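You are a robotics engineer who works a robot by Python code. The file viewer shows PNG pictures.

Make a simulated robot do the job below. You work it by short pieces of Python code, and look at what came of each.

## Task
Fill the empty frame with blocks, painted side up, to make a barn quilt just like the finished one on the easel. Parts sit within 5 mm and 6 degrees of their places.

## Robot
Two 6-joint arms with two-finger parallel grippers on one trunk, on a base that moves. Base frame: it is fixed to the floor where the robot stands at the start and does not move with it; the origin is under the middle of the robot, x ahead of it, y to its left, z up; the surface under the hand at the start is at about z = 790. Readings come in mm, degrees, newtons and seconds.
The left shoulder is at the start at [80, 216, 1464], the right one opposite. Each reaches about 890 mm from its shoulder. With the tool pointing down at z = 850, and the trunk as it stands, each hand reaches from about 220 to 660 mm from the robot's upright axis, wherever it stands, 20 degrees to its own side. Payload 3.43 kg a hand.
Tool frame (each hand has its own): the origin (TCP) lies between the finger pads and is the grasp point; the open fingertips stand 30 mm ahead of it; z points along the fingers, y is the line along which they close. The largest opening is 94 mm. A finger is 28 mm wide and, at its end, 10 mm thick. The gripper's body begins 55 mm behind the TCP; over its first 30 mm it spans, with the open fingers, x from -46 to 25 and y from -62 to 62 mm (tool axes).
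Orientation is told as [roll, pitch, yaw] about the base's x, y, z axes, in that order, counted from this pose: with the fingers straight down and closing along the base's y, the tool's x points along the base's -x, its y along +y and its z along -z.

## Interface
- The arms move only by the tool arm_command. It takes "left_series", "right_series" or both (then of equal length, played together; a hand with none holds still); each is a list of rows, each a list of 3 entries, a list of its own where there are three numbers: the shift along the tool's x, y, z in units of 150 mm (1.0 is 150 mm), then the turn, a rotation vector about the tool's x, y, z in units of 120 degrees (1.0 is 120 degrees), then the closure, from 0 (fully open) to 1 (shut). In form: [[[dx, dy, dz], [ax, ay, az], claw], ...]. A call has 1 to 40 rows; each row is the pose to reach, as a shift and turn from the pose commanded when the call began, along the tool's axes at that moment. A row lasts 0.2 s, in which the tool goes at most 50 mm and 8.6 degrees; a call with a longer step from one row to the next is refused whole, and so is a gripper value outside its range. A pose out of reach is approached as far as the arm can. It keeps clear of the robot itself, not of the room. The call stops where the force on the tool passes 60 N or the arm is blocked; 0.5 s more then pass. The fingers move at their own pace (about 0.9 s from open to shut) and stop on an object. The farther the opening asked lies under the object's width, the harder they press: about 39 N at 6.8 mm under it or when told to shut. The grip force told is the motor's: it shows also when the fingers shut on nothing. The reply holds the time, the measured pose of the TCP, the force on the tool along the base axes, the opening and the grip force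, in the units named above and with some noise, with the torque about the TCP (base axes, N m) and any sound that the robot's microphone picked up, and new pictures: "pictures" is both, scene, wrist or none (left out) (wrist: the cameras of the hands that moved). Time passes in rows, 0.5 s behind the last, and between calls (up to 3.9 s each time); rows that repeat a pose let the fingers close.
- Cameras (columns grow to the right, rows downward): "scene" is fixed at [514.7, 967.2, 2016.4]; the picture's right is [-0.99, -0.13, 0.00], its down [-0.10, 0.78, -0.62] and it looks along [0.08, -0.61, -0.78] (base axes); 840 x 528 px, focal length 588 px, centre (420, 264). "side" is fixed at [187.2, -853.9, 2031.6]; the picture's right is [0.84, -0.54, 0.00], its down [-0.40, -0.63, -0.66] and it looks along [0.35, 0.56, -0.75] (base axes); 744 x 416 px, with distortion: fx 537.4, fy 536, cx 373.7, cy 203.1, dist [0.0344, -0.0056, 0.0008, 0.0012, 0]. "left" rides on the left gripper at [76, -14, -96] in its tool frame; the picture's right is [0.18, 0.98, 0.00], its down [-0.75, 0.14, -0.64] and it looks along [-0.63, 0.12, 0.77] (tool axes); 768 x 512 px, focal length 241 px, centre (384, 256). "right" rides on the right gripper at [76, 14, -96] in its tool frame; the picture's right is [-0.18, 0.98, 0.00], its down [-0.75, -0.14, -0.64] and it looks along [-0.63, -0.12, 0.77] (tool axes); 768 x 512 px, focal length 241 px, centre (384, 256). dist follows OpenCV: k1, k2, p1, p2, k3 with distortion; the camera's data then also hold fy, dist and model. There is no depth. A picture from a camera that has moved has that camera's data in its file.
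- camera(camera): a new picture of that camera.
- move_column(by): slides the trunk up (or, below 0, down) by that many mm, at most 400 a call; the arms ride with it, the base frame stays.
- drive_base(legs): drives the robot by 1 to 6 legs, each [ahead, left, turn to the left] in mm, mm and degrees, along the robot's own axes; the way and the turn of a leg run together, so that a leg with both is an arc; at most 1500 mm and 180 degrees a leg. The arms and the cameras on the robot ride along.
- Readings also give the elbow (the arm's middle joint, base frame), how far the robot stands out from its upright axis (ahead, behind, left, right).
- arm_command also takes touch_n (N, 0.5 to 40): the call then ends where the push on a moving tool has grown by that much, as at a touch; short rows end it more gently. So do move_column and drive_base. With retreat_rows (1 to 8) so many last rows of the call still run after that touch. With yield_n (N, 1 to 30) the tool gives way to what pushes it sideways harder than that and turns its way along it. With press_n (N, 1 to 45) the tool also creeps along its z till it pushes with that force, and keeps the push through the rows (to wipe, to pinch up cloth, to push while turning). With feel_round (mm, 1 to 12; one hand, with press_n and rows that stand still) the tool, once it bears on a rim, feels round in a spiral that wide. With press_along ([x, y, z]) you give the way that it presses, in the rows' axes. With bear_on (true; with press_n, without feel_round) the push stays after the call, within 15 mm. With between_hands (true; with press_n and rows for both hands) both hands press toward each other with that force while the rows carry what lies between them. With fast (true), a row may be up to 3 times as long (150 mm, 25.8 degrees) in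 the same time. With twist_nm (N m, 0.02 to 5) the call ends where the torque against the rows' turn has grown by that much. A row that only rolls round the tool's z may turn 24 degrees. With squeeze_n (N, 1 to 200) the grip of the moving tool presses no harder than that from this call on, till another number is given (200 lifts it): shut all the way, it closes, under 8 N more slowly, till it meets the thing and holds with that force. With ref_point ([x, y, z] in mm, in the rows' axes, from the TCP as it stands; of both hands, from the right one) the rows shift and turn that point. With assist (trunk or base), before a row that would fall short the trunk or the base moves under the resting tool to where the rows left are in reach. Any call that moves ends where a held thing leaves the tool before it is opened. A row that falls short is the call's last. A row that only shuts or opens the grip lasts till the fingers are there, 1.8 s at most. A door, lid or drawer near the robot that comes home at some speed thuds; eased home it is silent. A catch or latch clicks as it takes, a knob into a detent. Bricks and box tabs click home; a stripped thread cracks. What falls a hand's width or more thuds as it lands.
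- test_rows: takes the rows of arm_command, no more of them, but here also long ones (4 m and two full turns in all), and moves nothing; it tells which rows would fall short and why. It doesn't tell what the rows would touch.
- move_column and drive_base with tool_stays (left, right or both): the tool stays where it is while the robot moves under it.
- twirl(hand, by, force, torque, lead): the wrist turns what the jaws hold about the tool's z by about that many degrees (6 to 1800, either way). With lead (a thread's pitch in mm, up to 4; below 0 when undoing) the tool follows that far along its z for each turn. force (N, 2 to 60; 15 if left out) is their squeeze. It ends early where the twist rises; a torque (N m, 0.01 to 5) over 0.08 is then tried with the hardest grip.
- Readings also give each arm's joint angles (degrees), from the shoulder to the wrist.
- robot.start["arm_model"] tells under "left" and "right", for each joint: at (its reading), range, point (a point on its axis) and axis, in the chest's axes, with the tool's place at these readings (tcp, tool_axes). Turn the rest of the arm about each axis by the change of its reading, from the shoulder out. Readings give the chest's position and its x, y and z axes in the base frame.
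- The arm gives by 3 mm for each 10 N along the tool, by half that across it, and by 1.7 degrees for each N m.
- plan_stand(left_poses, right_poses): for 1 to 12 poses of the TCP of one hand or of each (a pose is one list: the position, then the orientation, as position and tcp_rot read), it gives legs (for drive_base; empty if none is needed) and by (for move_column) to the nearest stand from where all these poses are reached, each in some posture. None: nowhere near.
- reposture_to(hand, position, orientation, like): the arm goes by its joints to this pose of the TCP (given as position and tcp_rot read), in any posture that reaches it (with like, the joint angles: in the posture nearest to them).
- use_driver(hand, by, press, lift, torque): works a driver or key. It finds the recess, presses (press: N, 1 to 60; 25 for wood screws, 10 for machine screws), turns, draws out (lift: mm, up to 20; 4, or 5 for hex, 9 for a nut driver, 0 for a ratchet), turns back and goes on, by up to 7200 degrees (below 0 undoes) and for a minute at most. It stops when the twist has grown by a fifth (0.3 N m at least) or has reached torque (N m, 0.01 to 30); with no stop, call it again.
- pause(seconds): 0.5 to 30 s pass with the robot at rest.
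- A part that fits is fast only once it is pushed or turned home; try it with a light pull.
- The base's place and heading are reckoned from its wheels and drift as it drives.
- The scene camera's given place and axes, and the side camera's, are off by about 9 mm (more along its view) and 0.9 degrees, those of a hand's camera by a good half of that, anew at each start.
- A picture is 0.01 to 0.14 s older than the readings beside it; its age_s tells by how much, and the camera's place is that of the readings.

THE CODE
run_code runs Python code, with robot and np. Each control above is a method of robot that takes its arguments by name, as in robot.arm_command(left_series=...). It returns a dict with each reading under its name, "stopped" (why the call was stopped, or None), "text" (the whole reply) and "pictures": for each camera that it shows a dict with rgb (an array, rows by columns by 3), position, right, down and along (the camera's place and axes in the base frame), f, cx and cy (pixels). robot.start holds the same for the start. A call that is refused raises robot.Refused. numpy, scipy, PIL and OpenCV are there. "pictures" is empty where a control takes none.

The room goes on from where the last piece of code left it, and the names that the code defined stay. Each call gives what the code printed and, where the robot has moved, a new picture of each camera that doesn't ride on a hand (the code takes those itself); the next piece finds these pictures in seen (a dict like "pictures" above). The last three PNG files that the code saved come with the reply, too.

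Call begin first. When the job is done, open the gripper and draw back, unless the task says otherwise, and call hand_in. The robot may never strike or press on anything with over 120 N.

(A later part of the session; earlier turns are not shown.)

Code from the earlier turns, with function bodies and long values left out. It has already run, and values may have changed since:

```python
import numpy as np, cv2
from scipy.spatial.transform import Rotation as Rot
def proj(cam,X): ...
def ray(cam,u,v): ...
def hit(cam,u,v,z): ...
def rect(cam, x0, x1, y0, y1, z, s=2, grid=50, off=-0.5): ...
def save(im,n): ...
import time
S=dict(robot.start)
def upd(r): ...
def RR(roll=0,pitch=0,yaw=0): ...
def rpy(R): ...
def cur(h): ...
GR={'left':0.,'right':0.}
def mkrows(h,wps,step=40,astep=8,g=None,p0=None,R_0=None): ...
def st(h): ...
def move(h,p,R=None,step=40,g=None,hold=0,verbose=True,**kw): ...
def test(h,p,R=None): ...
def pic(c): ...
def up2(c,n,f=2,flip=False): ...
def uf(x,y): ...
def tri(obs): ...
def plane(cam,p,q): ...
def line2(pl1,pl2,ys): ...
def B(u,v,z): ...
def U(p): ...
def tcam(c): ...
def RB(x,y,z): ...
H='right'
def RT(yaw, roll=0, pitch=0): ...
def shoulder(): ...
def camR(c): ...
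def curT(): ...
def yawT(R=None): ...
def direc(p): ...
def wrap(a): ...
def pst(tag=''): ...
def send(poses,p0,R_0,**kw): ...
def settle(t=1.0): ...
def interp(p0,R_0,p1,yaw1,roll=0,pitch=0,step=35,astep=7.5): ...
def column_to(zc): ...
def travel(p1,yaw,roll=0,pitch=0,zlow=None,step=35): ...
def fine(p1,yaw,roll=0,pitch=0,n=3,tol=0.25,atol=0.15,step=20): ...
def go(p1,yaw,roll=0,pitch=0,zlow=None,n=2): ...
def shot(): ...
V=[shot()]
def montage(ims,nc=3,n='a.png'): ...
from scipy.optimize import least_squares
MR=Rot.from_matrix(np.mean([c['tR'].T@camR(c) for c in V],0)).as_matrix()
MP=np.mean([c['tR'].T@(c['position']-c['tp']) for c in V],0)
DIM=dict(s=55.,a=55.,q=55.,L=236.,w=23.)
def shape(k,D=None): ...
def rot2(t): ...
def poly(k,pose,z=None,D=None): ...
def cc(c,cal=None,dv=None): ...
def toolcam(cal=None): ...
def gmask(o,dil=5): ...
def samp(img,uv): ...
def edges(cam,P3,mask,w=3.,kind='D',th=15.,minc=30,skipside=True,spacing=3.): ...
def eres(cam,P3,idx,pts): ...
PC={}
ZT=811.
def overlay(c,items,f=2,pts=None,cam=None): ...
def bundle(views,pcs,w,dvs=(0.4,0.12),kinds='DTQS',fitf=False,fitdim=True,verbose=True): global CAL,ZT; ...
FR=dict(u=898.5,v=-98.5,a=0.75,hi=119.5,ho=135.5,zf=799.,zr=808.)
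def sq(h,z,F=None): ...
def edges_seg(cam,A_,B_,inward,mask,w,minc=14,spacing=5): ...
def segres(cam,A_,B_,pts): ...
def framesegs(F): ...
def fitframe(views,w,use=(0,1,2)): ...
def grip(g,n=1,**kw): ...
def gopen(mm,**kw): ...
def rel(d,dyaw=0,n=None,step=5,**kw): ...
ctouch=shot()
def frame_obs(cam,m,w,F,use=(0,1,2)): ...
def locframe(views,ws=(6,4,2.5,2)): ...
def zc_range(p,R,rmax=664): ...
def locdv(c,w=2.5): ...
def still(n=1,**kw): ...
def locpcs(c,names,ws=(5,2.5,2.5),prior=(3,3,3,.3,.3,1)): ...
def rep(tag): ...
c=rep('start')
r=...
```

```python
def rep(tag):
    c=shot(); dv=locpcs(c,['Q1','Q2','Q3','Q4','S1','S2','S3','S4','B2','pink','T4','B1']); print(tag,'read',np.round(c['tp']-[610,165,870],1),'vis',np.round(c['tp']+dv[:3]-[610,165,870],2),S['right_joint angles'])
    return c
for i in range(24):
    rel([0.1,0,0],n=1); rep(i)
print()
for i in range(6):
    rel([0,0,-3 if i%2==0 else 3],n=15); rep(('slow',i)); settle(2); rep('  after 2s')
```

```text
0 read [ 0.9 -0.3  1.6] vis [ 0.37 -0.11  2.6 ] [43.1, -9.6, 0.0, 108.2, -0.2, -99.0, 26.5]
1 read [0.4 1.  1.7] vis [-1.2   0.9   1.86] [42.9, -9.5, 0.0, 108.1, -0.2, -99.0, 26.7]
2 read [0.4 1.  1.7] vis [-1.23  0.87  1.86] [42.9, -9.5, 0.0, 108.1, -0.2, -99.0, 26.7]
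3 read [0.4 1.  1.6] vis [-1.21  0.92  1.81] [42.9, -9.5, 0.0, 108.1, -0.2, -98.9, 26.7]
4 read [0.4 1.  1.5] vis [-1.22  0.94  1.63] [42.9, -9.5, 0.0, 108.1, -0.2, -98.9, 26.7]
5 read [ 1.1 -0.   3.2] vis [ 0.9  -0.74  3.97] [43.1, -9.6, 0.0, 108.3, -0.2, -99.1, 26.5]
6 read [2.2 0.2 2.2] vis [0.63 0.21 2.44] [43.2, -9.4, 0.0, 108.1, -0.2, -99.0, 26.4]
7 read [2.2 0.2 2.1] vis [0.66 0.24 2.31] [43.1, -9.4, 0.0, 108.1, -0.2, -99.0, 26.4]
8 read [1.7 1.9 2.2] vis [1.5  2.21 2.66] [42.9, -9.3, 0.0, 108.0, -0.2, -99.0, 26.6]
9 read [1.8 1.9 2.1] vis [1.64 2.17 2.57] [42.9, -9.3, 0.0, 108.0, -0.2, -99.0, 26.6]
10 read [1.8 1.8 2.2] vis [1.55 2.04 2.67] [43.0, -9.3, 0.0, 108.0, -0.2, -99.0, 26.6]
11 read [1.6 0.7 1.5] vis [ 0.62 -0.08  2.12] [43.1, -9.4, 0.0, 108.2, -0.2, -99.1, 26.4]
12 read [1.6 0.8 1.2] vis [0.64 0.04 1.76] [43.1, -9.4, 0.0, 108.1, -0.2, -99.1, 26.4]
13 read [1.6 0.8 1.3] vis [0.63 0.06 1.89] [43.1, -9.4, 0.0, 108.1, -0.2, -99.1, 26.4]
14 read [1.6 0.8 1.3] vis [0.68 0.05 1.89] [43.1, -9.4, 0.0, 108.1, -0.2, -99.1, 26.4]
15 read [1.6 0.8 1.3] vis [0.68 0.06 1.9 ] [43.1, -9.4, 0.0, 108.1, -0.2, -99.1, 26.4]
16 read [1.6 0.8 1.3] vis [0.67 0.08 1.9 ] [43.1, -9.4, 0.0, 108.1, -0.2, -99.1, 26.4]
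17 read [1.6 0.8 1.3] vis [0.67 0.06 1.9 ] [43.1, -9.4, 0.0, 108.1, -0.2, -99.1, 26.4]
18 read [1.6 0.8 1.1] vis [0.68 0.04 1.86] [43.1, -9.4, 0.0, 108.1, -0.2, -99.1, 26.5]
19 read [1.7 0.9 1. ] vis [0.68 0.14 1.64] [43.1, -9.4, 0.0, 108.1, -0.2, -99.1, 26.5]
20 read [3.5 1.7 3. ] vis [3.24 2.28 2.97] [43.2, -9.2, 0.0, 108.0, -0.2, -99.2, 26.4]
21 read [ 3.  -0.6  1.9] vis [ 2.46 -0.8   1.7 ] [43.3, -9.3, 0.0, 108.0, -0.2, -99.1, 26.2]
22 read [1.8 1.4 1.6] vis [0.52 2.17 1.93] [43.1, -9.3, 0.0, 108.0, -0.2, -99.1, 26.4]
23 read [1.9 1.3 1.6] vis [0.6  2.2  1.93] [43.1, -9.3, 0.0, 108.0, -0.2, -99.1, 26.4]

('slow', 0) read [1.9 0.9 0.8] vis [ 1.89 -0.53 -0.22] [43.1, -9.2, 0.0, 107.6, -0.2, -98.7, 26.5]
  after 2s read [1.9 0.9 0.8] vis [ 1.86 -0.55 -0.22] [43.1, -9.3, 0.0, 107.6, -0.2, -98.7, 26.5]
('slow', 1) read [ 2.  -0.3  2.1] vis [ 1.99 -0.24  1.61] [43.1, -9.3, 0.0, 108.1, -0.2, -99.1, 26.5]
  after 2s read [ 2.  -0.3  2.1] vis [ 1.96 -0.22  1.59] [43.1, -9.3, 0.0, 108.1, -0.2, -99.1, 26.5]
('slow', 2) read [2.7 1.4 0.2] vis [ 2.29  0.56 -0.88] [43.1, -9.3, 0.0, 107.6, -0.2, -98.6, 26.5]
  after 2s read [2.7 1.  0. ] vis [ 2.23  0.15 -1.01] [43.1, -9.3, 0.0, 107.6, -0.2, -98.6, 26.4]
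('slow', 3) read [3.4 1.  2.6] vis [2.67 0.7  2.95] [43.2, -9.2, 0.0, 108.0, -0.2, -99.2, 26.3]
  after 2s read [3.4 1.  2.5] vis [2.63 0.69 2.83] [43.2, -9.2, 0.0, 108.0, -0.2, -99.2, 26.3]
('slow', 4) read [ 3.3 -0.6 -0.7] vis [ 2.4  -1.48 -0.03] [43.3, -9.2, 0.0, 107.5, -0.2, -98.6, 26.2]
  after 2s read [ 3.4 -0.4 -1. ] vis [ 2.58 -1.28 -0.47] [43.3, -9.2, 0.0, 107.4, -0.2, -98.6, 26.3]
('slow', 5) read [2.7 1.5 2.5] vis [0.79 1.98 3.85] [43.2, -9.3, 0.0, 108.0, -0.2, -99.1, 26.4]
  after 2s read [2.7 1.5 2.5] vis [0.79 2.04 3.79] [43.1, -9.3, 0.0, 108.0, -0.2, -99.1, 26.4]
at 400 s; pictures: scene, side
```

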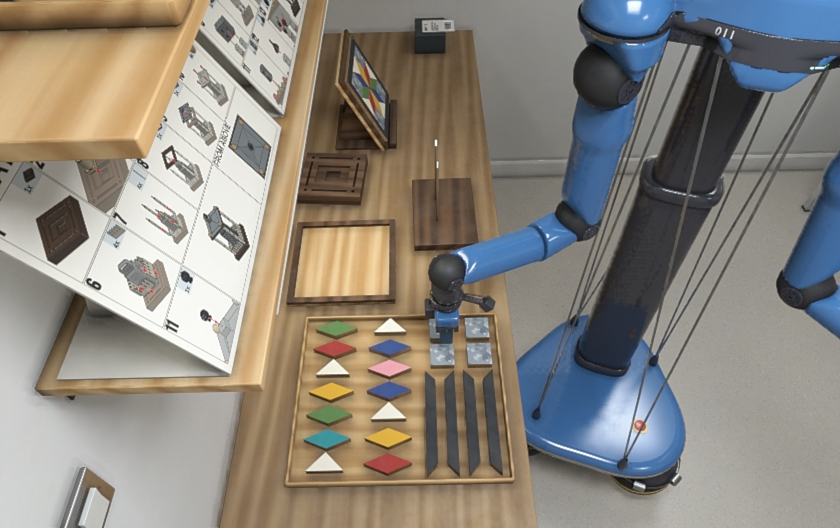

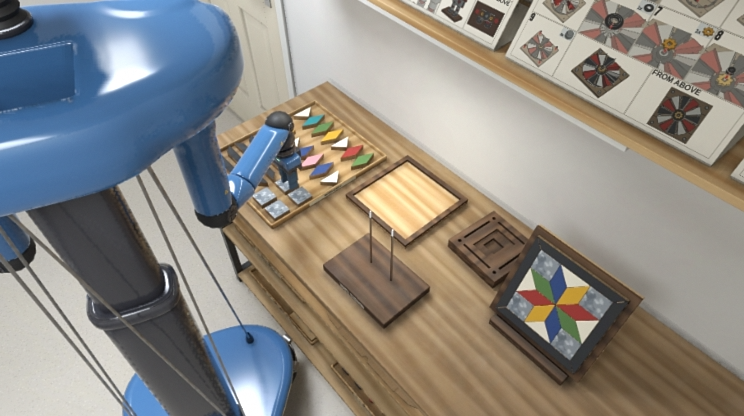

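```python
def shot():
    c=tcam(pic(H)); c['rp'],c['rR']=curT(); c['open']=S['right_opening']
    Rt=Rot.from_matrix(camR(c)).as_matrix()@MR.T
    c['tR']=Rt; c['tp']=c['position']-Rt@MP
    return c
def vispose(c):
    dv=c.get('dv',np.zeros(6)); dR=Rot.from_rotvec(np.radians(dv[3:6])).as_matrix(); piv=c['tp']+c['tR'][:,2]*30
    return piv+dR@(c['tp']-piv)+dv[:3],dR@c['tR']
def rep(tag):
    c=shot(); dv=locpcs(c,['Q1','Q2','Q3','Q4','S1','S2','S3','S4','B2','pink','T4','B1']); p,R=vispose(c)
    print(tag,'read',np.round(c['rp']-[610,165,870],1),'camread',np.round(c['tp']-[610,165,870],1),'vis',np.round(p-[610,165,870],2),np.round(rpy(R),2),np.round(rpy(c['tR']),2))
    return c
rep('s')
for d in [[.3,0,0]]*5+[[-.3,0,0]]*5+[[0,.3,0]]*4+[[0,-.3,0]]*4+[[0,0,-5],[0,0,5]]*2:
    rel(d); settle(.5); rep(d)
for a in (.2,.2,.2,-.2,-.2,-.2):
    rel([0,0,0],a); settle(.5); rep(a)
```

```text
s read [2.7 1.5 2.5] camread [ 4.3 -0.3  1.4] vis [2.4  0.23 2.66] [-0.32  0.26 -0.07] [-0.3   0.25 -0.16]
[0.3, 0, 0] read [2.7 1.5 2.4] camread [ 4.3 -0.3  1.4] vis [2.39 0.22 2.65] [-0.32  0.26 -0.07] [-0.31  0.25 -0.17]
[0.3, 0, 0] read [2.7 1.5 2.4] camread [ 4.3 -0.3  1.4] vis [2.41 0.15 2.65] [-0.24  0.31 -0.03] [-0.31  0.25 -0.17]
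[0.3, 0, 0] read [2.7 1.5 2.4] camread [ 4.3 -0.3  1.4] vis [2.39 0.2  2.65] [-0.29  0.28 -0.06] [-0.31  0.25 -0.17]
[0.3, 0, 0] read [2.7 1.5 2.5] camread [ 4.3 -0.3  1.4] vis [2.39 0.23 2.65] [-0.32  0.26 -0.07] [-0.3   0.25 -0.17]
[0.3, 0, 0] read [2.4 0.5 3.3] camread [ 4.8 -0.2  1.6] vis [3.01 0.3  2.89] [-0.24  0.32 -0.03] [-0.31  0.26 -0.17]
[-0.3, 0, 0] read [2.4 0.4 3.3] camread [ 4.8 -0.2  1.6] vis [2.99 0.32 2.89] [-0.28  0.28 -0.05] [-0.31  0.26 -0.17]
[-0.3, 0, 0] read [2.4 0.5 3.3] camread [ 4.9 -0.8  3. ] vis [3.07 0.25 2.91] [-0.2   0.35 -0.02] [-0.29  0.21 -0.18]
[-0.3, 0, 0] read [ 3.4 -0.1  3.5] camread [ 4.5 -0.6  3.9] vis [ 3.03 -0.75  3.66] [-0.19  0.33 -0.02] [-0.3   0.29 -0.12]
[-0.3, 0, 0] read [2.2 1.8 3.2] camread [3.3 0.2 3.6] vis [3.04 0.43 3.48] [-0.27  0.29 -0.05] [-0.33  0.24 -0.18]
[-0.3, 0, 0] read [2.2 1.8 3.2] camread [3.2 0.2 3.6] vis [3.   0.44 3.46] [-0.3   0.26 -0.06] [-0.34  0.24 -0.18]
[0, 0.3, 0] read [1.7 0.9 2.7] camread [4.3 1.1 3.1] vis [2.41 0.58 3.07] [-0.31  0.26 -0.06] [-0.28  0.15 -0.11]
[0, 0.3, 0] read [2.4 1.3 1.7] camread [3.7 0.6 3.2] vis [2.53 1.71 2.94] [-0.3   0.31 -0.06] [-0.37  0.31 -0.14]
[0, 0.3, 0] read [2.3 1.3 1.6] camread [3.7 0.6 3.2] vis [2.52 1.6  2.9 ] [-0.21  0.38 -0.02] [-0.38  0.32 -0.14]
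[0, 0.3, 0] read [2.4 1.3 1.7] camread [3.7 0.6 3.2] vis [2.51 1.68 2.9 ] [-0.29  0.32 -0.05] [-0.37  0.32 -0.14]
[0, -0.3, 0] read [2.4 1.3 1.7] camread [3.7 0.6 3.2] vis [2.5  1.67 2.9 ] [-0.29  0.32 -0.06] [-0.37  0.32 -0.15]
[0, -0.3, 0] read [2.  1.5 3.4] camread [2.9 1.7 3.4] vis [2.43 0.78 3.6 ] [-0.32  0.28 -0.07] [-0.29  0.26 -0.14]
[0, -0.3, 0] read [2.  1.5 3.4] camread [3.1 1.7 3.4] vis [2.49 0.76 3.63] [-0.27  0.31 -0.05] [-0.29  0.25 -0.14]
[0, -0.3, 0] read [2.  1.5 3.4] camread [3.1 1.6 3.4] vis [2.52 0.69 3.64] [-0.19  0.36 -0.01] [-0.3   0.25 -0.14]
[0, 0, -5] read [ 2.6  1.3 -1.2] camread [ 3.5  1.9 -1.5] vis [ 2.61  0.97 -1.11] [-0.3   0.27 -0.06] [-0.28  0.24 -0.11]
[0, 0, 5] read [ 2.7 -0.7  3. ] camread [3.6 0.4 2.4] vis [ 2.59 -0.05  2.6 ] [-0.23  0.34 -0.02] [-0.36  0.28 -0.05]
[0, 0, -5] read [ 2.8  0.1 -2.4] camread [ 4.2 -0.2 -1.3] vis [ 2.83  0.19 -2.06] [-0.23  0.32 -0.03] [-0.24  0.19 -0.16]
[0, 0, 5] read [2.4 1.4 1.9] camread [2.8 0.6 1.8] vis [2.82 0.37 2.73] [-0.32  0.27 -0.06] [-0.31  0.26 -0.15]
0.2 read [2.5 1.5 1.7] camread [3.7 0.6 1.4] vis [2.83 0.44 2.43] [-0.31  0.22  0.44] [-0.32  0.28  0.35]
0.2 read [1.8 2.  3.4] camread [3.2 1.2 1.9] vis [1.83 0.67 2.99] [-0.27  0.3   0.46] [-0.33  0.16  0.38]
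0.2 read [1.8 2.  3.4] camread [3.2 1.2 1.9] vis [1.84 0.74 3.04] [-0.32  0.25  0.43] [-0.33  0.15  0.38]
-0.2 read [2.  0.5 1.8] camread [3.2 0.8 1.5] vis [1.9  0.23 2.58] [-0.3   0.27  0.45] [-0.33  0.16  0.38]
-0.2 read [2.  0.5 1.8] camread [3.3 0.8 1.5] vis [1.97 0.11 2.61] [-0.2   0.34  0.49] [-0.33  0.15  0.38]
-0.2 read [2.2 2.1 2.3] camread [2.3 2.7 3.3] vis [2.64 0.94 2.94] [-0.28  0.3  -0.05] [-0.34  0.25 -0.14]
at 425 s; pictures: scene, side
```

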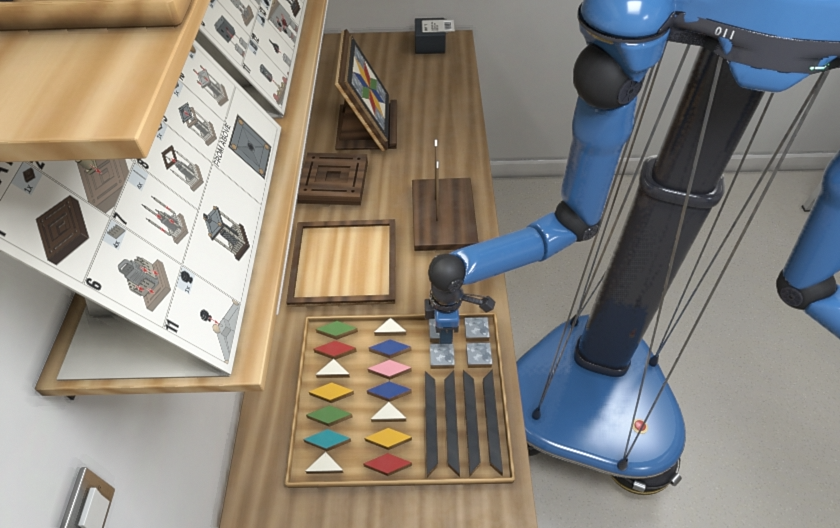

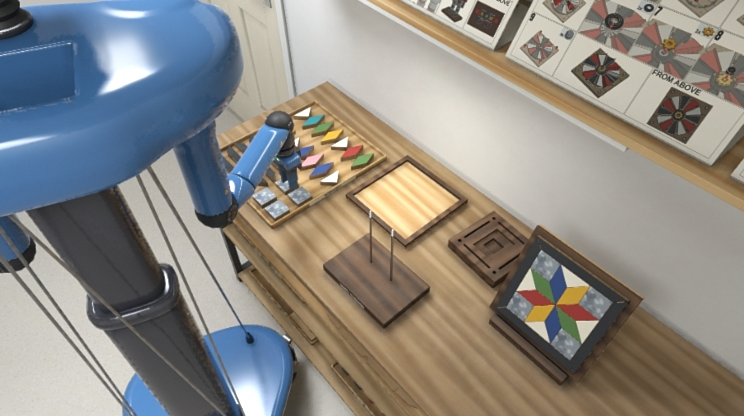

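```python
# thickness
res=[]
for c in V:
    cam=cc(c); m=gmask(c['open'])
    for n,(k,p) in PC.items():
        if k!='D' and k!='T': continue
        P3=poly(k,p,ZT-15.5)
        for i in range(len(P3)):
            A_,B_=P3[i],P3[(i+1)%len(P3)]; nrm=np.cross(B_-A_,[0,0,1]);nrm/=np.linalg.norm(nrm)
            d=(cam['position']-A_)@nrm
            if d<60 or d>130 or np.linalg.norm(cam['position']-A_)>260: continue
            pts=edges_seg(cam,A_+(B_-A_)*.2,A_+(B_-A_)*.8,None,m,2.5,minc=30)
            if len(pts)<5: continue
            r0=np.median(segres(cam,A_,B_,pts)); r1=np.median(segres(cam,A_+[0,0,1],B_+[0,0,1],pts))
            res.append(15.5+r0/(r1-r0))
print(len(res),np.percentile(res,[25,50,75]))
Fs=dict(FR); FR.update(u=831.9,v=-93,a=0)
Rt=Rot.from_matrix(camR(ctouch)).as_matrix()@MR.T; ctouch['tR']=Rt; ctouch['tp']=ctouch['position']-Rt@MP
for i in range(2): locdv(ctouch)
print('touch pose by vision',vispose(ctouch)[0],ctouch['dv']); FR.update(Fs)
c=V[6]; tc=toolcam(); im=cv2.resize(c['rgb'],None,fx=6,fy=6,interpolation=cv2.INTER_CUBIC)
for sg in(1,-1):
    for z in (30,):
        pts=np.array([[14,sg*47,z],[-14,sg*47,z],[-14,sg*57,z],[14,sg*57,z]])
        cv2.polylines(im,[np.int32(proj(tc,pts)*6)],True,(0,255,0),1)
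save(im[6*170:6*290,6*260:6*520][::-1,::-1].copy(),'a.png')
```

```text
38 [17.45098625 17.7327434  17.97669075]
touch pose by vision [880.73233655 -98.79216021 831.29792121] [-0.30915736 -1.18789488  0.89957923  0.05742554 -0.00525164 -0.09771461]
at 425 s; pictures: a.png
```

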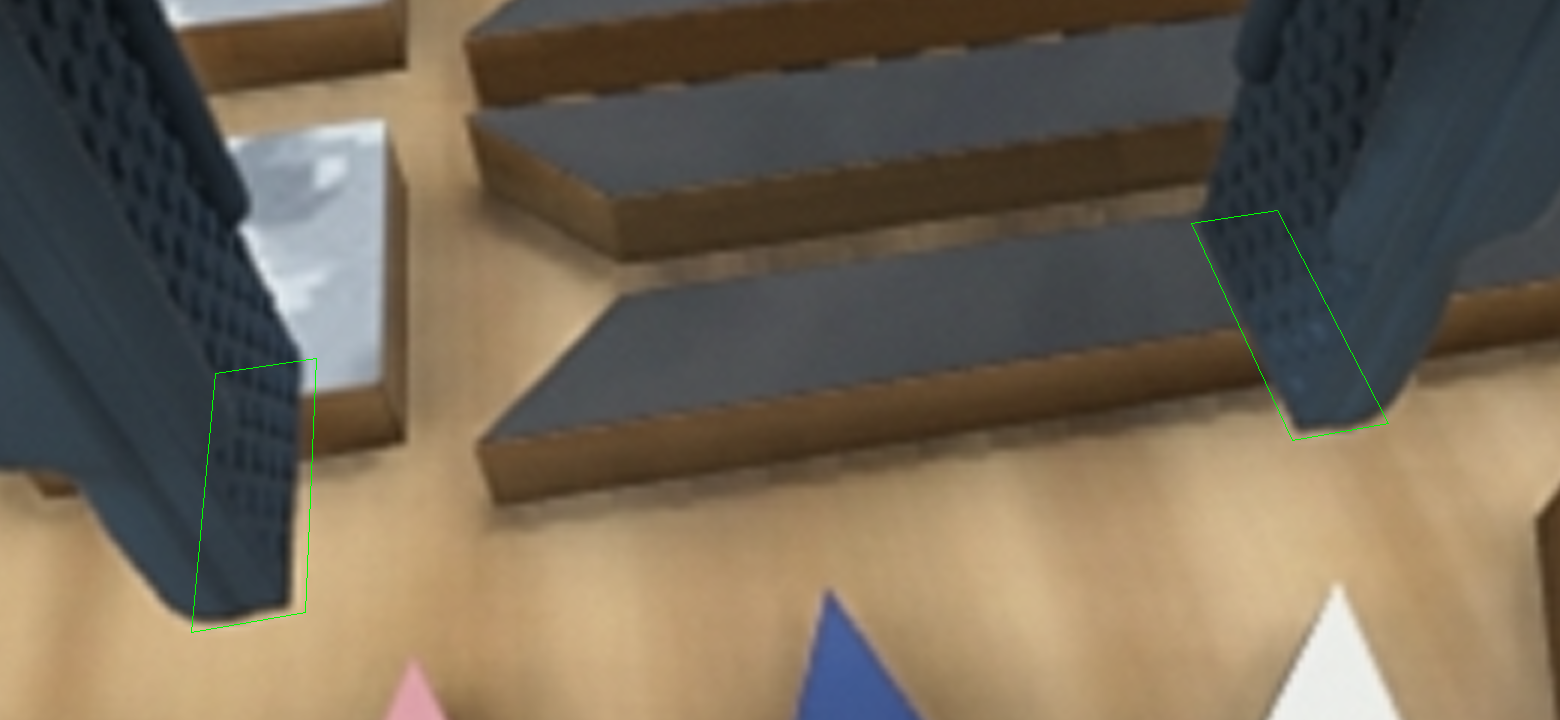

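```python
TH=17.9; ZP=FR['zf']+TH; TIP=29.7
PL={}      # placed: name -> [kind, pose in frame coords]
HELD=None  # dict(name,kind,x=[x,y,th,z,rx,ry]) in tool frame (flipped: x forward, y left, z up)
FL=np.diag([-1.,1,-1])
def f2t(pose,F=None):
    F=F or FR; return np.r_[rot2(F['a'])@np.asarray(pose[:2],float)+[F['u'],F['v']],pose[2]+F['a']]
def t2f(pose,F=None):
    F=F or FR; return np.r_[rot2(-F['a'])@(np.asarray(pose[:2],float)-[F['u'],F['v']]),wrap(pose[2]-F['a'])]
def heldRT(x): return Rot.from_euler('zxy',[x[2],x[4],x[5]],degrees=True).as_matrix(),np.array([x[0],x[1],x[3]])
def heldworld(c,x,dv=None):
    cc_=dict(c); 
    if dv is not None: cc_['dv']=dv
    p,R=vispose(cc_); Rh,th=heldRT(x); G=R@FL
    return G@Rh,p+G@th
def heldpoly(c,kind,x,dv=None):
    Rw,tw=heldworld(c,x,dv); s=shape(kind); return np.c_[s,np.zeros(len(s))]@Rw.T+tw,Rw[:,2]
def prism(P3,up,th):
    fs=[P3]; n=len(P3)
    for i in range(n): a,b=P3[i],P3[(i+1)%n]; fs.append(np.array([a,a-up*th,b-up*th,b]))
    return fs
def render(cam,faces,sc=2):
    Hh,Ww=512*sc,768*sc; lab=np.zeros((Hh,Ww),np.int16); zb=np.zeros((Hh,Ww),np.float32)
    Rc=np.stack([cam['right'],cam['down'],cam['along']]); f=cam['f']*sc
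    for fid,Fc in faces:
        Q=(Fc-cam['position'])@Rc.T; n=np.cross(Q[1]-Q[0],Q[2]-Q[0]); d=n@Q[0]
        if d>=0: continue
        out=[]
        for i in range(len(Q)):
            a,b=Q[i],Q[(i+1)%len(Q)]
            if a[2]>=25: out.append(a)
            if (a[2]>=25)!=(b[2]>=25): out.append(a+(b-a)*(25-a[2])/(b[2]-a[2]))
        if len(out)<3: continue
        Q=np.array(out); uv=Q[:,:2]/Q[:,2:]*f+[384*sc,256*sc]-.5
        x0,y0=np.maximum(np.floor(uv.min(0)),0).astype(int); x1,y1=np.minimum(np.ceil(uv.max(0))+1,[Ww,Hh]).astype(int)
        if x1<=x0 or y1<=y0: continue
        m=np.zeros((y1-y0,x1-x0),np.uint8); cv2.fillConvexPoly(m,np.int32(np.round((uv-[x0,y0])*16)),1,cv2.LINE_8,4)
        iz=((n[0]*(np.arange(x0,x1)+.5-384*sc)/f)[None]+(n[1]*(np.arange(y0,y1)+.5-256*sc)/f)[:,None]+n[2])/d
        sel=(m>0)&(iz>zb[y0:y1,x0:x1]); zb[y0:y1,x0:x1][sel]=iz[sel]; lab[y0:y1,x0:x1][sel]=fid
    return lab
UP=np.array([0,0,1.])
def bodies(c,where,poses=None,hx=None,dv=None):
    """name -> (top polygon, up, thickness)"""
    Bd={}; poses=poses or {}
    if where=='tray':
        for n,(k,p) in PC.items(): Bd[n]=(poly(k,poses.get(n,p),ZT),UP,TH)
    else:
        I,O=sq(FR['hi'],FR['zr']),sq(FR['ho'],FR['zr'])
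        for i in range(4): Bd['rim%d'%i]=(np.array([O[i],O[(i+1)%4],I[(i+1)%4],I[i]]),UP,FR['zr']-FR['zf'])
        for n,(k,p) in PL.items(): Bd[n]=(poly(k,f2t(poses.get(n,p)),ZP),UP,TH)
    if c.get('held'):
        P3,up=heldpoly(c,c['held']['kind'],c['held']['x'] if hx is None else hx,dv); Bd['held']=(P3,up,TH)
    return Bd
def bseg(Bd,key):
    n,i,bot=key; P3,up,th=Bd[n]; a,b=P3[i],P3[(i+1)%len(P3)]
    return (a-up*th,b-up*th) if bot else (a,b)
def measure(c,where,w,spacing=3.,skip=()):
    cam=cc(c); Bd=bodies(c,where); faces=[]; ids={}; img=c['rgb'].astype(np.float32)
    for bi,(n,(P3,up,th)) in enumerate(Bd.items()):
        ids[n]=10*(bi+1)
        for j,Fc in enumerate(prism(P3,up,th)): faces.append((10*(bi+1)+j,Fc))
    lab=render(cam,faces); m=gmask(c['open'],3); obs=[]
    keys=[(n,i,0) for n in Bd for i in range(len(Bd[n][0])) if not(n.startswith('rim') and i%2) and n not in skip]+[(n,2,1) for n in Bd if n.startswith('rim')]
    ds=np.arange(-w,w+.01,.25); chk=np.r_[np.arange(-w-.5,-.99,.5),np.arange(w+.5,.99,-.5)]; hn=len(chk)//2
    for key in keys:
        n,i,bot=key; A_,B_=bseg(Bd,key)
        if n.startswith('rim') and i==0 and (cam['position']-A_)@np.cross(B_-A_,UP)>-5*np.linalg.norm(B_-A_): continue
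        X=A_+(B_-A_)*np.linspace(0.02,.98,max(4,int(np.linalg.norm(B_-A_)/spacing*1.6)))[:,None]
        X=X[((X-cam['position'])@cam['along']>40)&(np.linalg.norm(X-cam['position'],axis=1)<330)]
        if len(X)<3: continue
        base=proj(cam,X); t=base[-1]-base[0]; t/=np.linalg.norm(t); nr=np.array([t[1],-t[0]])
        base=base[(base[:,0]>w+5)&(base[:,0]<763-w)&(base[:,1]>w+5)&(base[:,1]<507-w)]
        if len(base)<3: continue
        ok=np.ones(len(base),bool); want=ids[n]+(3 if bot else 0)
        for k in(-2,2):
            q=base[:,None]+chk[None,:,None]*nr+k*t; Lb=lab[np.int32(q[...,1]*2),np.int32(q[...,0]*2)]
            ok&=~m[np.int32(q[...,1]),np.int32(q[...,0])].any(1)
            a,b=Lb[:,:hn],Lb[:,hn:]
            ok&=(a==a[:,:1]).all(1)&(b==b[:,:1]).all(1)&((a[:,0]==want)^(b[:,0]==want))
            oth=np.where(a[:,0]==want,b[:,0],a[:,0])
            if bot: ok&=oth==0
            elif n!='held':
                # no tight joints between two tops of equal height
                tops=[ids[x] for x in Bd if x!='held' and x.startswith('rim')==n.startswith('rim')]
                ok&=~np.isin(oth,tops)
        base=base[ok]
        if len(base)<3: continue
        pr=sum(samp(img,base[:,None]+ds[None,:,None]*nr+k*t) for k in(-1,0,1))/3
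        cin=pr[:,:2].mean(1);co=pr[:,-2:].mean(1);d=cin-co;mag=np.linalg.norm(d,axis=1)
        f=np.einsum('ijk,ik->ij',pr-co[:,None],d)/(mag**2+1e-6)[:,None]
        k=np.argmax(f<.5,1); j=np.arange(len(base)); good=(mag>16)&(k>0)&(((f[:,:-1]>=.5)!=(f[:,1:]>=.5)).sum(1)==1)
        dd=ds[k-1]+.25*(f[j,k-1]-.5)/(f[j,k-1]-f[j,k]+1e-9)
        pts=(base+dd[:,None]*nr)[good]
        if len(pts)>=3: obs.append((key,pts))
    return obs
def solve(views,where,free=(),ws=(5,3,2.2,2.2),hsig=None,psig=(1.5,1.5,1.5),dsig=(2,2,.7,.08,.08,.5),skip=(),verbose=True):
    """fits the view offsets, the free pieces' poses and (hsig) the held pose"""
    D=PC if where=='tray' else PL; free=list(free); nv=len(views)
    for c in views: c.setdefault('dv',np.zeros(6))
    held=views[0].get('held') if hsig is not None else None
    xp=np.r_[np.zeros(6*nv),np.ravel([D[n][1] for n in free]),held['x'] if held else []]
    sig=np.r_[np.tile(dsig,nv),np.tile(psig,len(free)),hsig if held else []]
    o1=6*nv;o2=o1+3*len(free)
    for w in ws:
        obs=[measure(c,where,w,skip=skip) for c in views]
        x=np.r_[np.ravel([c['dv'] for c in views]),np.ravel([D[n][1] for n in free]),held['x'] if held else []]
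        def fv(x,vi):
            c=views[vi]; dv=x[6*vi:6*vi+6]; cam=cc(c,None,dv)
            Bd=bodies(c,where,{n:x[o1+3*i:o1+3*i+3] for i,n in enumerate(free)},x[o2:] if held else None,dv)
            return np.concatenate([segres(cam,*bseg(Bd,key),pts) for key,pts in obs[vi]]+[np.zeros(0)])
        wt0=[np.concatenate([np.full(len(pts),1/(1+len(pts)/25.)) for key,pts in o]+[np.zeros(0)]) for o in obs]
        Js=[]
        for vi in range(nv):
            r0=fv(x,vi); J=np.zeros((len(r0),len(x))); seen_={k[0] for k,_ in obs[vi]}
            for j in list(range(6*vi,6*vi+6))+[o1+3*i+k for i,n in enumerate(free) if n in seen_ for k in range(3)]+list(range(o2,len(x))):
                y=x.copy();y[j]+=1e-3; J[:,j]=(fv(y,vi)-r0)/1e-3
            Js.append(J)
        J=np.vstack(Js); w0=np.concatenate(wt0); r=np.concatenate([fv(x,vi) for vi in range(nv)]); dx=np.zeros(len(x))
        for it in range(10):
            rr=r+J@dx; sc=max(w/6,3.-it*.7); wt=w0/(1+(rr/sc)**2)/.35**2
            Hs=J.T@(J*wt[:,None])+np.diag(1/sig**2)
            dx=-np.linalg.solve(Hs,J.T@(r*wt)+(x-xp)/sig**2)
        x=x+dx; rr=r+J@dx
        for i,c in enumerate(views): c['dv']=x[6*i:6*i+6].copy()
        for i,n in enumerate(free): D[n][1]=x[o1+3*i:o1+3*i+3].copy()
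        if held: held['x']=x[o2:].copy()
    sd=np.sqrt(np.diag(np.linalg.inv(Hs)))
    for c,o in zip(views,obs): c['obs']=o;c['where']=where
    info=dict(n=len(rr),med=float(np.median(abs(rr))) if len(rr) else 9,out=float(np.mean(abs(rr)>.8)) if len(rr) else 1,sd=sd,sdp={n:sd[o1+3*i:o1+3*i+3] for i,n in enumerate(free)},sdh=sd[o2:])
    if verbose: print('  fit n',info['n'],'med %.2f out %.2f'%(info['med'],info['out']),'dv',np.round(views[-1]['dv'],2),'sd',np.round(sd[o1-6:o1],2))
    return info
def show(c,n='a.png',crop=None,f=2):
    Bd=bodies(c,c['where']); im=overlay(c,[b[0] for b in Bd.values()],f,np.vstack([p for k,p in c['obs']]) if c['obs'] else None)
    if crop: im=im[crop[0]*f:crop[1]*f,crop[2]*f:crop[3]*f]
    if n: save(im,n)
    return im
def look(where,**kw):
    c=shot(); c['held']=HELD; c['info']=solve([c],where,**kw); return c
t0=time.time(); c=look('tray'); print(time.time()-t0,vispose(c)[0]); show(c)
```

```text
fit n 865 med 0.20 out 0.04 dv [ 0.21 -1.67 -0.25 -0.05 -0.07  0.03] sd [0.03 0.03 0.05 0.03 0.04 0.01]
1.6575069427490234 [612.49141671 166.05494727 873.03544886]
at 425 s; pictures: a.png
```

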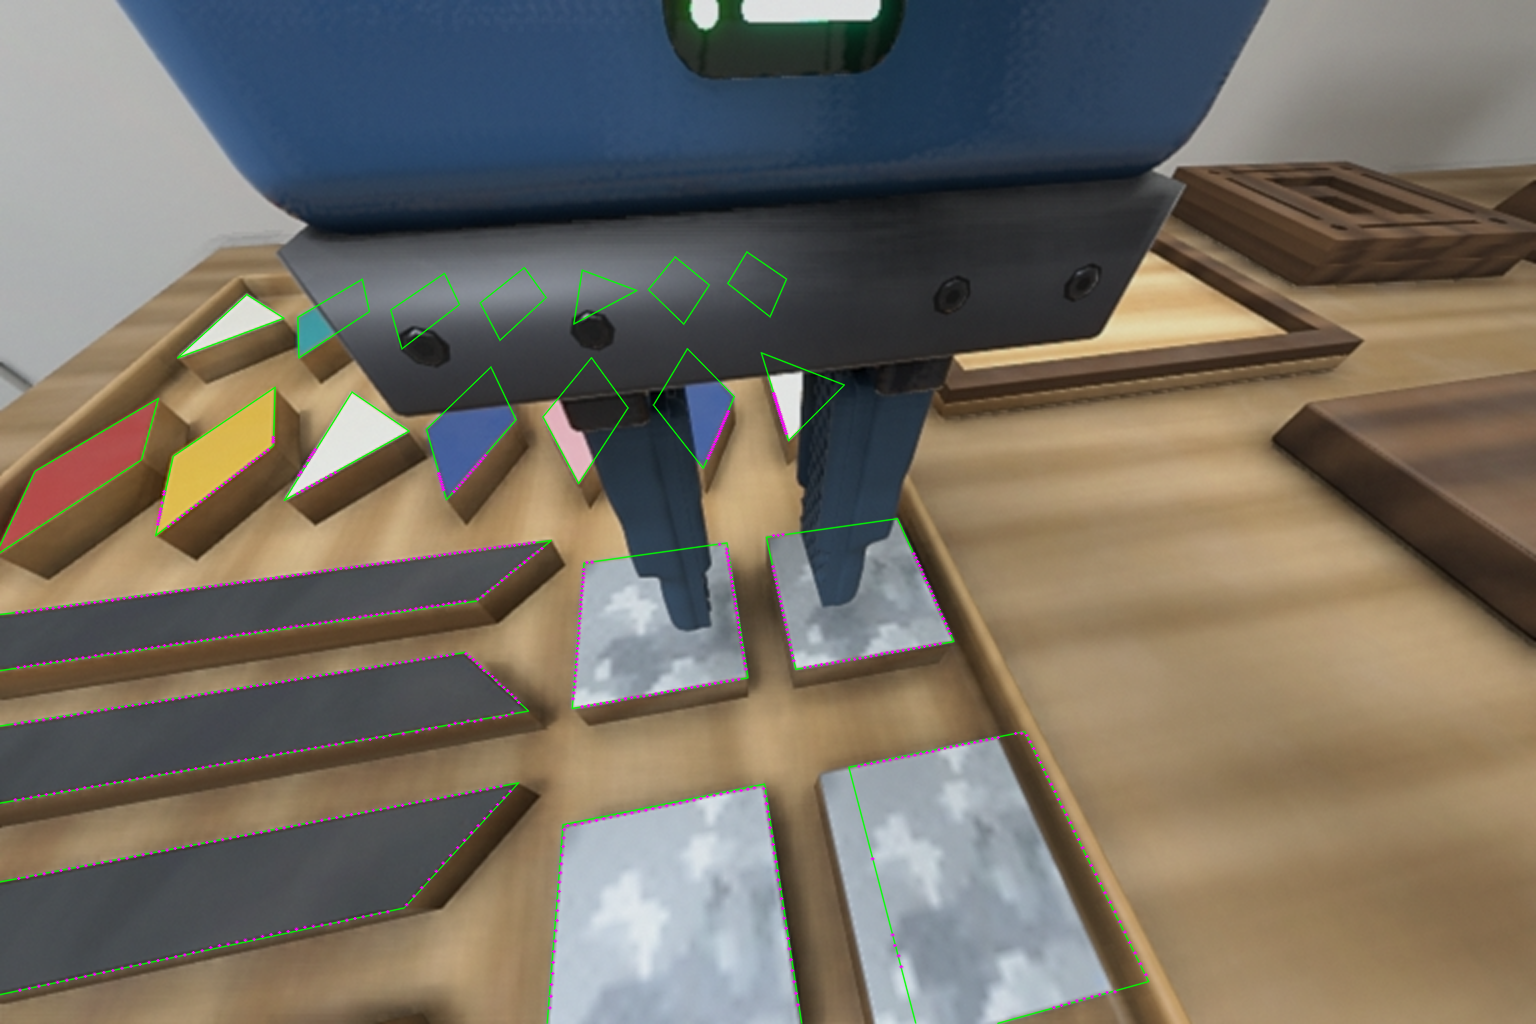

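```python
PC['Q4'][1]=np.array([535.7,131.2,-.65])
for w in(3,2.5): bundle(V,PC,w)
for n in ('Q1','Q2','Q3','Q4','S1','S2','S3','S4'): print(n,np.round(PC[n][1],2))
WID={'D':lambda:DIM['s']*np.sqrt(.5),'T':lambda:DIM['a']*np.sqrt(.5),'Q':lambda:DIM['q'],'S':lambda:DIM['w']}
def relR(d,dR,n=None,step=4,**kw):
    """shift d (table axes) and turn dR (rotation vector, deg, table axes) about the TCP"""
    p0,R_0=curT(); d=np.array(d,float); dR=np.array(dR,float)
    n=n or int(max(1,np.ceil(np.linalg.norm(d)/step),np.ceil(np.linalg.norm(dR)/2)))
    return send([(p0+d*i/n,Rot.from_rotvec(np.radians(dR)*i/n).as_matrix()@R_0) for i in range(1,n+1)],p0,R_0,**kw)
class Servo:
    """err(c) gives (actual - wanted) as 6 numbers; the standing offset between command and tool is averaged"""
    def __init__(s,where,err,**kw): s.where=where;s.err=err;s.cmd=np.zeros(6);s.b=[];s.kw=kw
    def meas(s):
        s.c=look(s.where,verbose=False,**s.kw); s.e=s.err(s.c); s.b.append(s.e-s.cmd); i=s.c['info']
        print('   err',np.round(s.e,2),'n',i['n'],'med %.2f out %.2f'%(i['med'],i['out']),'F',np.round(U(S['right_force']),1)); 
        assert i['n']>40 and i['med']<.45,'poor fit'
        return s.e
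    def to(s,off=(0,0,0),**kw):
        want=np.r_[off,np.zeros(6-len(off))]-np.mean(s.b[-4:],0); d=want-s.cmd; s.cmd=want
        r=relR(d[:3],d[3:],**kw); settle(.5); return r
    def run(s,off,tol=.35,atol=.3,n=5,ztol=.8):
        o=np.r_[off,np.zeros(6-len(off))]
        if not s.b: s.meas()
        for i in range(n):
            e=s.e-o
            if np.linalg.norm(e[:2])<tol and abs(e[5])<atol and abs(e[2])<ztol and np.abs(e[3:5]).max()<.45: return True
            big=np.linalg.norm(e[:3])>6 or abs(e[5])>2
            s.to(off)
            if big: s.b=[]
            s.meas()
        return False
def roterr(R,Rw): return np.degrees(Rot.from_matrix(R@Rw.T).as_rotvec())
def pick(name,psi,clear=3.,depth=5.,sq_=15,shift=(0,0),ws=(5,3,2.2)):
    global HELD
    k,p=PC[name]; wd=WID[k](); zg=ZT-depth+TIP
    travel([p[0],p[1],880],psi,zlow=zg); gopen(wd+2*clear+.6); fine([p[0],p[1],zg+depth+10],psi,n=1); settle(.5)
    c=look('tray',free=[name],psig=(.4,.4,.4)); p=PC[name][1].copy(); print('  piece',np.round(p,2))
    tgt=np.r_[p[:2]+shift,zg]
    def err(c):
        q,R=vispose(c); return np.r_[q-tgt,roterr(R,RR(0,0,psi))]
    s=Servo('tray',err,ws=ws); s.run((0,0,depth+3),tol=.5,atol=.4,n=3)
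    r=s.to((0,0,0),touch_n=3,step=2); s.meas()
    if r['stopped'] or s.e[2]>1.2: print('blocked?',r['stopped']); show(s.c); return False
    if abs(s.e[2])>.6: s.to((0,0,0)); s.meas()
    q,R=vispose(s.c); G=R@FL; t=G.T@(np.r_[p[:2],ZT]-q); th=wrap(p[2]-rpy(R)[2])
    grip(1,squeeze_n=sq_); settle(.5); print('  grip: open',S['right_opening'],'force',S['right_gripper_force'],'in hand',np.round(t,2),round(th,2))
    th0=np.round(th/22.5)*22.5
    HELD=dict(name=name,kind=k,x=np.array([t[0],0,th0,t[2],0,0.])); PC.pop(name)
    relR([0,0,30],[0,0,0],step=6); settle(.5)
    c=look('tray',hsig=(.25 if k=='S' else 1,.5,.5,.3,.5,.5)); print('  held',np.round(HELD['x'],2),np.round(c['info']['sdh'],2),'open',S['right_opening']); show(c)
    return True
pick('S1',90-.7,clear=3.5)
```

```text
w 3 n 8276 med 0.126 CAL [ 1.32 -2.76  3.87 -0.41  0.06  0.31  0.    0.  ] ZT 813.7 {'s': np.float64(54.05), 'a': np.float64(54.28), 'q': np.float64(54.57), 'L': np.float64(234.45), 'w': np.float64(23.24)}
w 2.5 n 8412 med 0.119 CAL [ 1.31 -2.76  3.84 -0.41  0.06  0.3   0.    0.  ] ZT 813.72 {'s': np.float64(54.05), 'a': np.float64(54.28), 'q': np.float64(54.54), 'L': np.float64(234.45), 'w': np.float64(23.27)}
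Q1 [621.75 200.45  -0.72]
Q2 [620.91 130.27  -0.66]
Q3 [536.58 201.46  -0.7 ]
Q4 [535.7  131.18  -0.62]
S1 [652.58 357.94  -0.73]
S2 [609.57 358.18 179.32]
S3 [566.41 358.75  -0.64]
S4 [523.41 359.63 179.26]
  fit n 1128 med 0.17 out 0.04 dv [-0.6  -0.05  0.18  0.04  0.08 -0.02] sd [0.03 0.03 0.03 0.03 0.01 0.01]
  piece [652.8  357.94  -0.69]
   err [ 2.86  0.43 16.03  0.    0.28  0.02] n 1127 med 0.18 out 0.05 F [-1.   0.7 -0.9]
   err [-0.87 -0.68  6.83 -0.06 -0.2   0.03] n 1058 med 0.19 out 0.05 F [ 0.3 -0.3 -0.2]
   err [-0.62 -0.57  8.59 -0.06  0.3   0.03] n 1061 med 0.19 out 0.05 F [-0.7  0.1 -1.2]
   err [-0.6  -0.55  8.58 -0.06  0.3   0.03] n 1064 med 0.19 out 0.05 F [ 0.9 -0.1 -0.3]
   err [ 0.13  0.54 -0.49 -0.1  -0.2   0.  ] n 980 med 0.18 out 0.06 F [ 0.2 -0.3 -0.1]
  grip: open 22.5 force 14.2 in hand [ -0.5    0.21 -24.21] -89.99
  fit n 1174 med 0.13 out 0.02 dv [-0.84  0.28  0.85  0.04  0.02 -0.04] sd [0.03 0.04 0.03 0.02 0.01 0.01]
  held [ -0.5    0.25 -90.   -24.29   0.05   0.02] [0.25 0.07 0.06 0.26 0.49 0.29] open 22.5
at 439 s; pictures: scene, side, a.png
```

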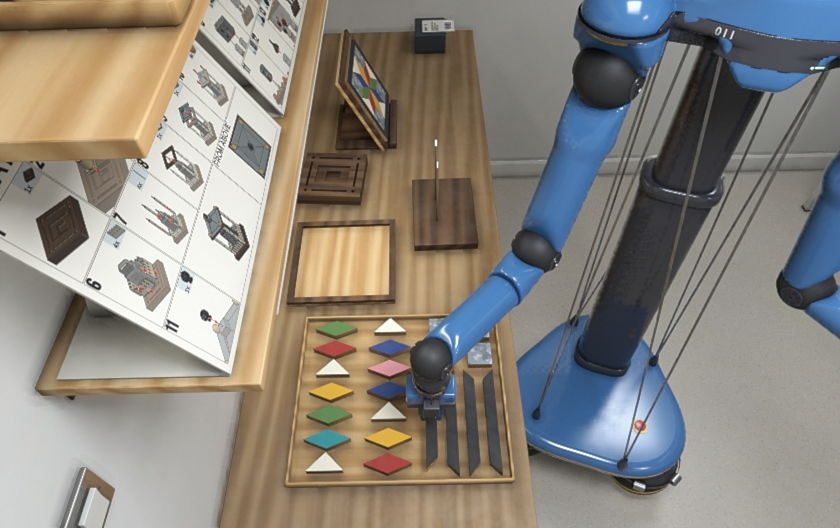

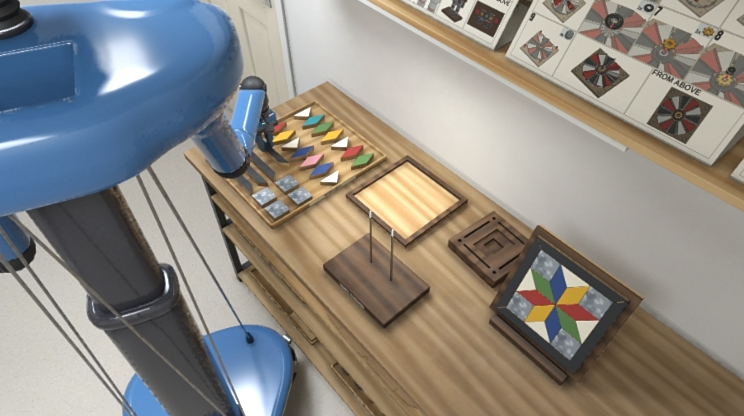

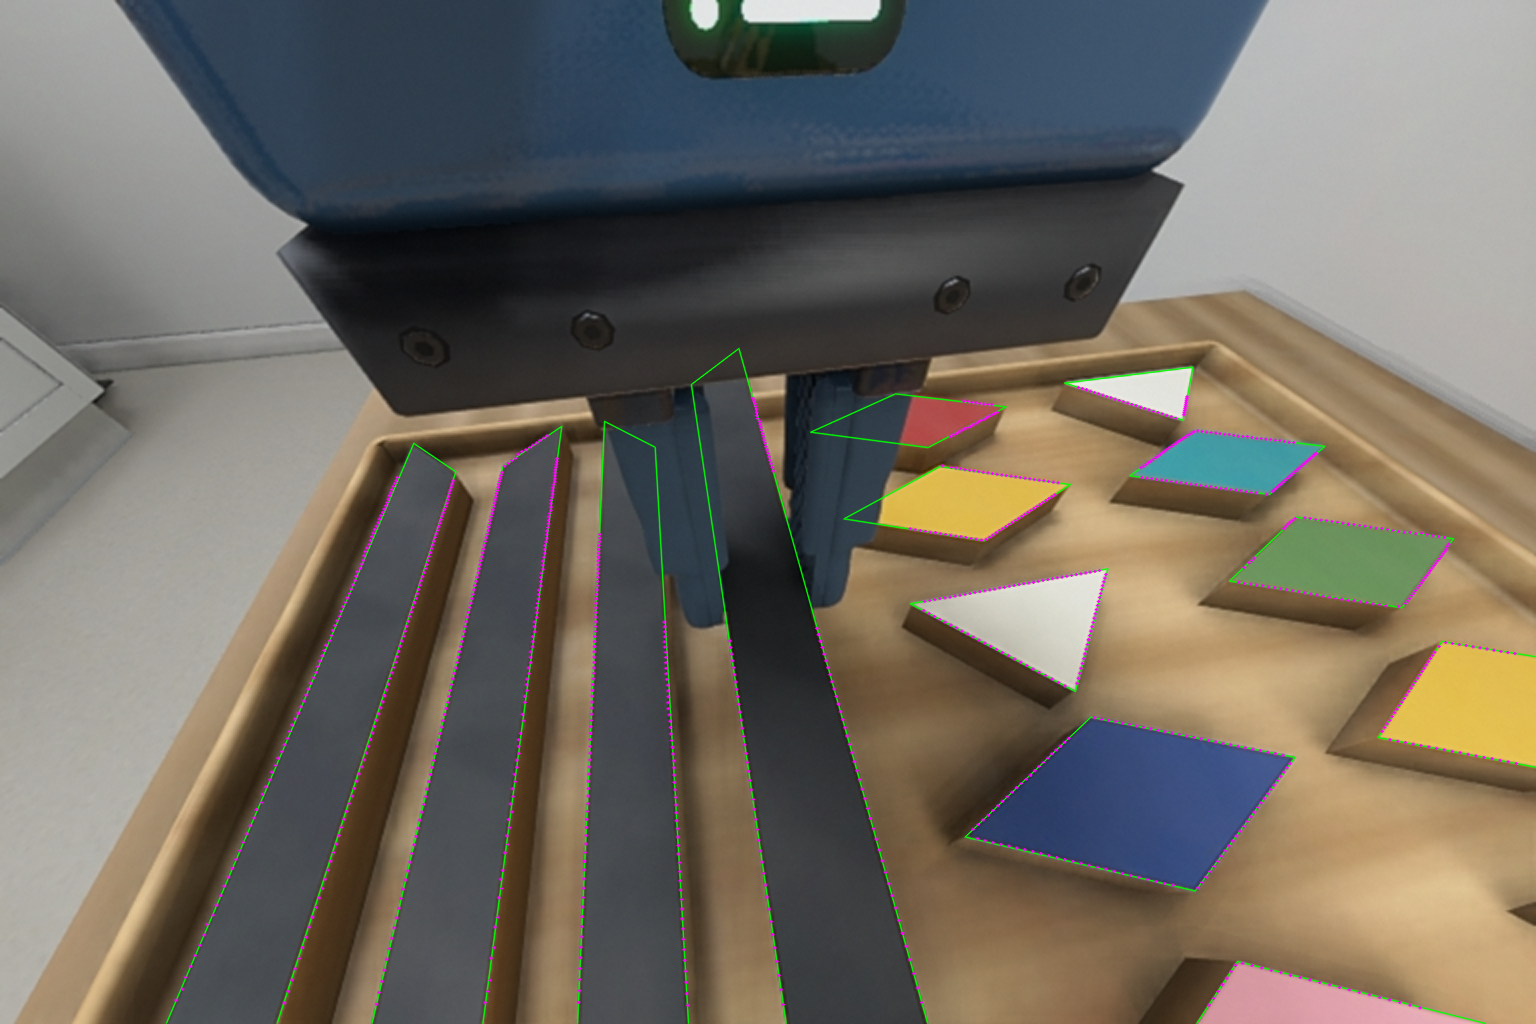

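```python
def frame_update(c):
    """moves the frame estimate by the view's offset (the frame slides easily)"""
    dv=c['dv']; piv=(c['tp']+c['tR'][:,2]*30)[:2]
    q=rot2(-dv[5])@(np.array([FR['u'],FR['v']])-piv-dv[:2])+piv
    FR.update(u=float(q[0]),v=float(q[1]),a=float(FR['a']-dv[5])); c['dv']=np.r_[0,0,dv[2],dv[3],dv[4],0]
def tool_for(target):
    """tool xy and yaw that put the held piece on target (frame coords)"""
    t=f2t(target); x=HELD['x']; psi=wrap(t[2]-x[2]); return t[:2]-rot2(psi)@x[:2],psi
def place_err(target):
    def err(c):
        t=f2t(target); Rw,tw=heldworld(c,HELD['x'])
        return np.r_[tw-np.r_[t[:2],ZP],roterr(Rw,Rot.from_euler('z',t[2],degrees=True).as_matrix())]
    return err
def carry(target,hover=24,off=(0,0)):
    xy,psi=tool_for(target); zt=ZP-HELD['x'][3]; xy=xy+off
    p,R=curT(); travel([p[0],p[1],890],yawT())
    if p[1]>150 and p[0]<700: 
        travel([760,130,890],yawT())
    travel([xy[0],xy[1],890],psi,zlow=zt); settle(.5); fine([xy[0],xy[1],zt+hover+6],psi,n=1); 
    c=look('frame',ws=(8,6,4,2.5,2.2),dsig=(3,3,.8,.08,.08,1),hsig=(.1 if HELD['kind']=='S' else .5,.3,.3,.3,.5,.5)); print('  held',np.round(HELD['x'],2),'open',S['right_opening'])
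    if np.linalg.norm(c['dv'][:2])>1.5 or abs(c['dv'][5])>.3: frame_update(c); print('  frame now',np.round([FR['u'],FR['v'],FR['a']],2))
    return c
HI=FR['hi']
tg=np.array([HI-DIM['w']/2,0,0])
c=carry(tg,hover=13,off=(-3,0)); show(c)
sv=Servo('frame',place_err(tg),ws=(4,2.5,2.2))
print(sv.run((-3,0,12.5))); show(sv.c,'b.png'); print(np.round(sv.c['info']['sd'],2)); pst()
```

```text
fit n 358 med 0.13 out 0.00 dv [-1.53 -0.15  0.36 -0.03 -0.01 -0.27] sd [0.11 0.46 0.24 0.06 0.06 0.08]
  held [ -0.5    0.54 -89.8  -24.9    0.42  -1.02] open 22.5
  frame now [864.42 -91.82  -0.07]
   err [-2.71 -0.86 18.32  0.73  0.51  0.12] n 361 med 0.13 out 0.00 F [ 0.1 -0.5 -0.9]
   err [-3.66  0.75 13.    0.1   0.    0.32] n 356 med 0.15 out 0.00 F [ 0.2  0.4 -0.2]
   err [-3.47 -1.45 12.75  0.15 -0.01 -0.41] n 365 med 0.15 out 0.00 F [-0.  -0.3  0.7]
   err [-2.92 -0.33 12.38  0.2   0.08 -0.39] n 338 med 0.16 out 0.00 F [-0.4 -0.4  0. ]
   err [-3.02 -0.87 12.54  0.22  0.04 -0.49] n 349 med 0.15 out 0.00 F [ 0.6  0.  -0.7]
   err [-3.1   2.5  11.73 -0.43  0.05  0.41] n 353 med 0.16 out 0.00 F [-0.6  0.3 -0.5]
False
[0.1  0.27 0.24 0.05 0.07 0.05]
 p [966.5 -88.8 856.2] rpy [-0.4  1.3 89.8] F [-0.6  0.3 -0.5] open 22.5 gf 13.7 zc 1214.2 q [80.5, 53.3, 0.0, 49.4, -1.2, -102.1, -101.2] stop None
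at 460 s; pictures: scene, side, a.png, b.png
```

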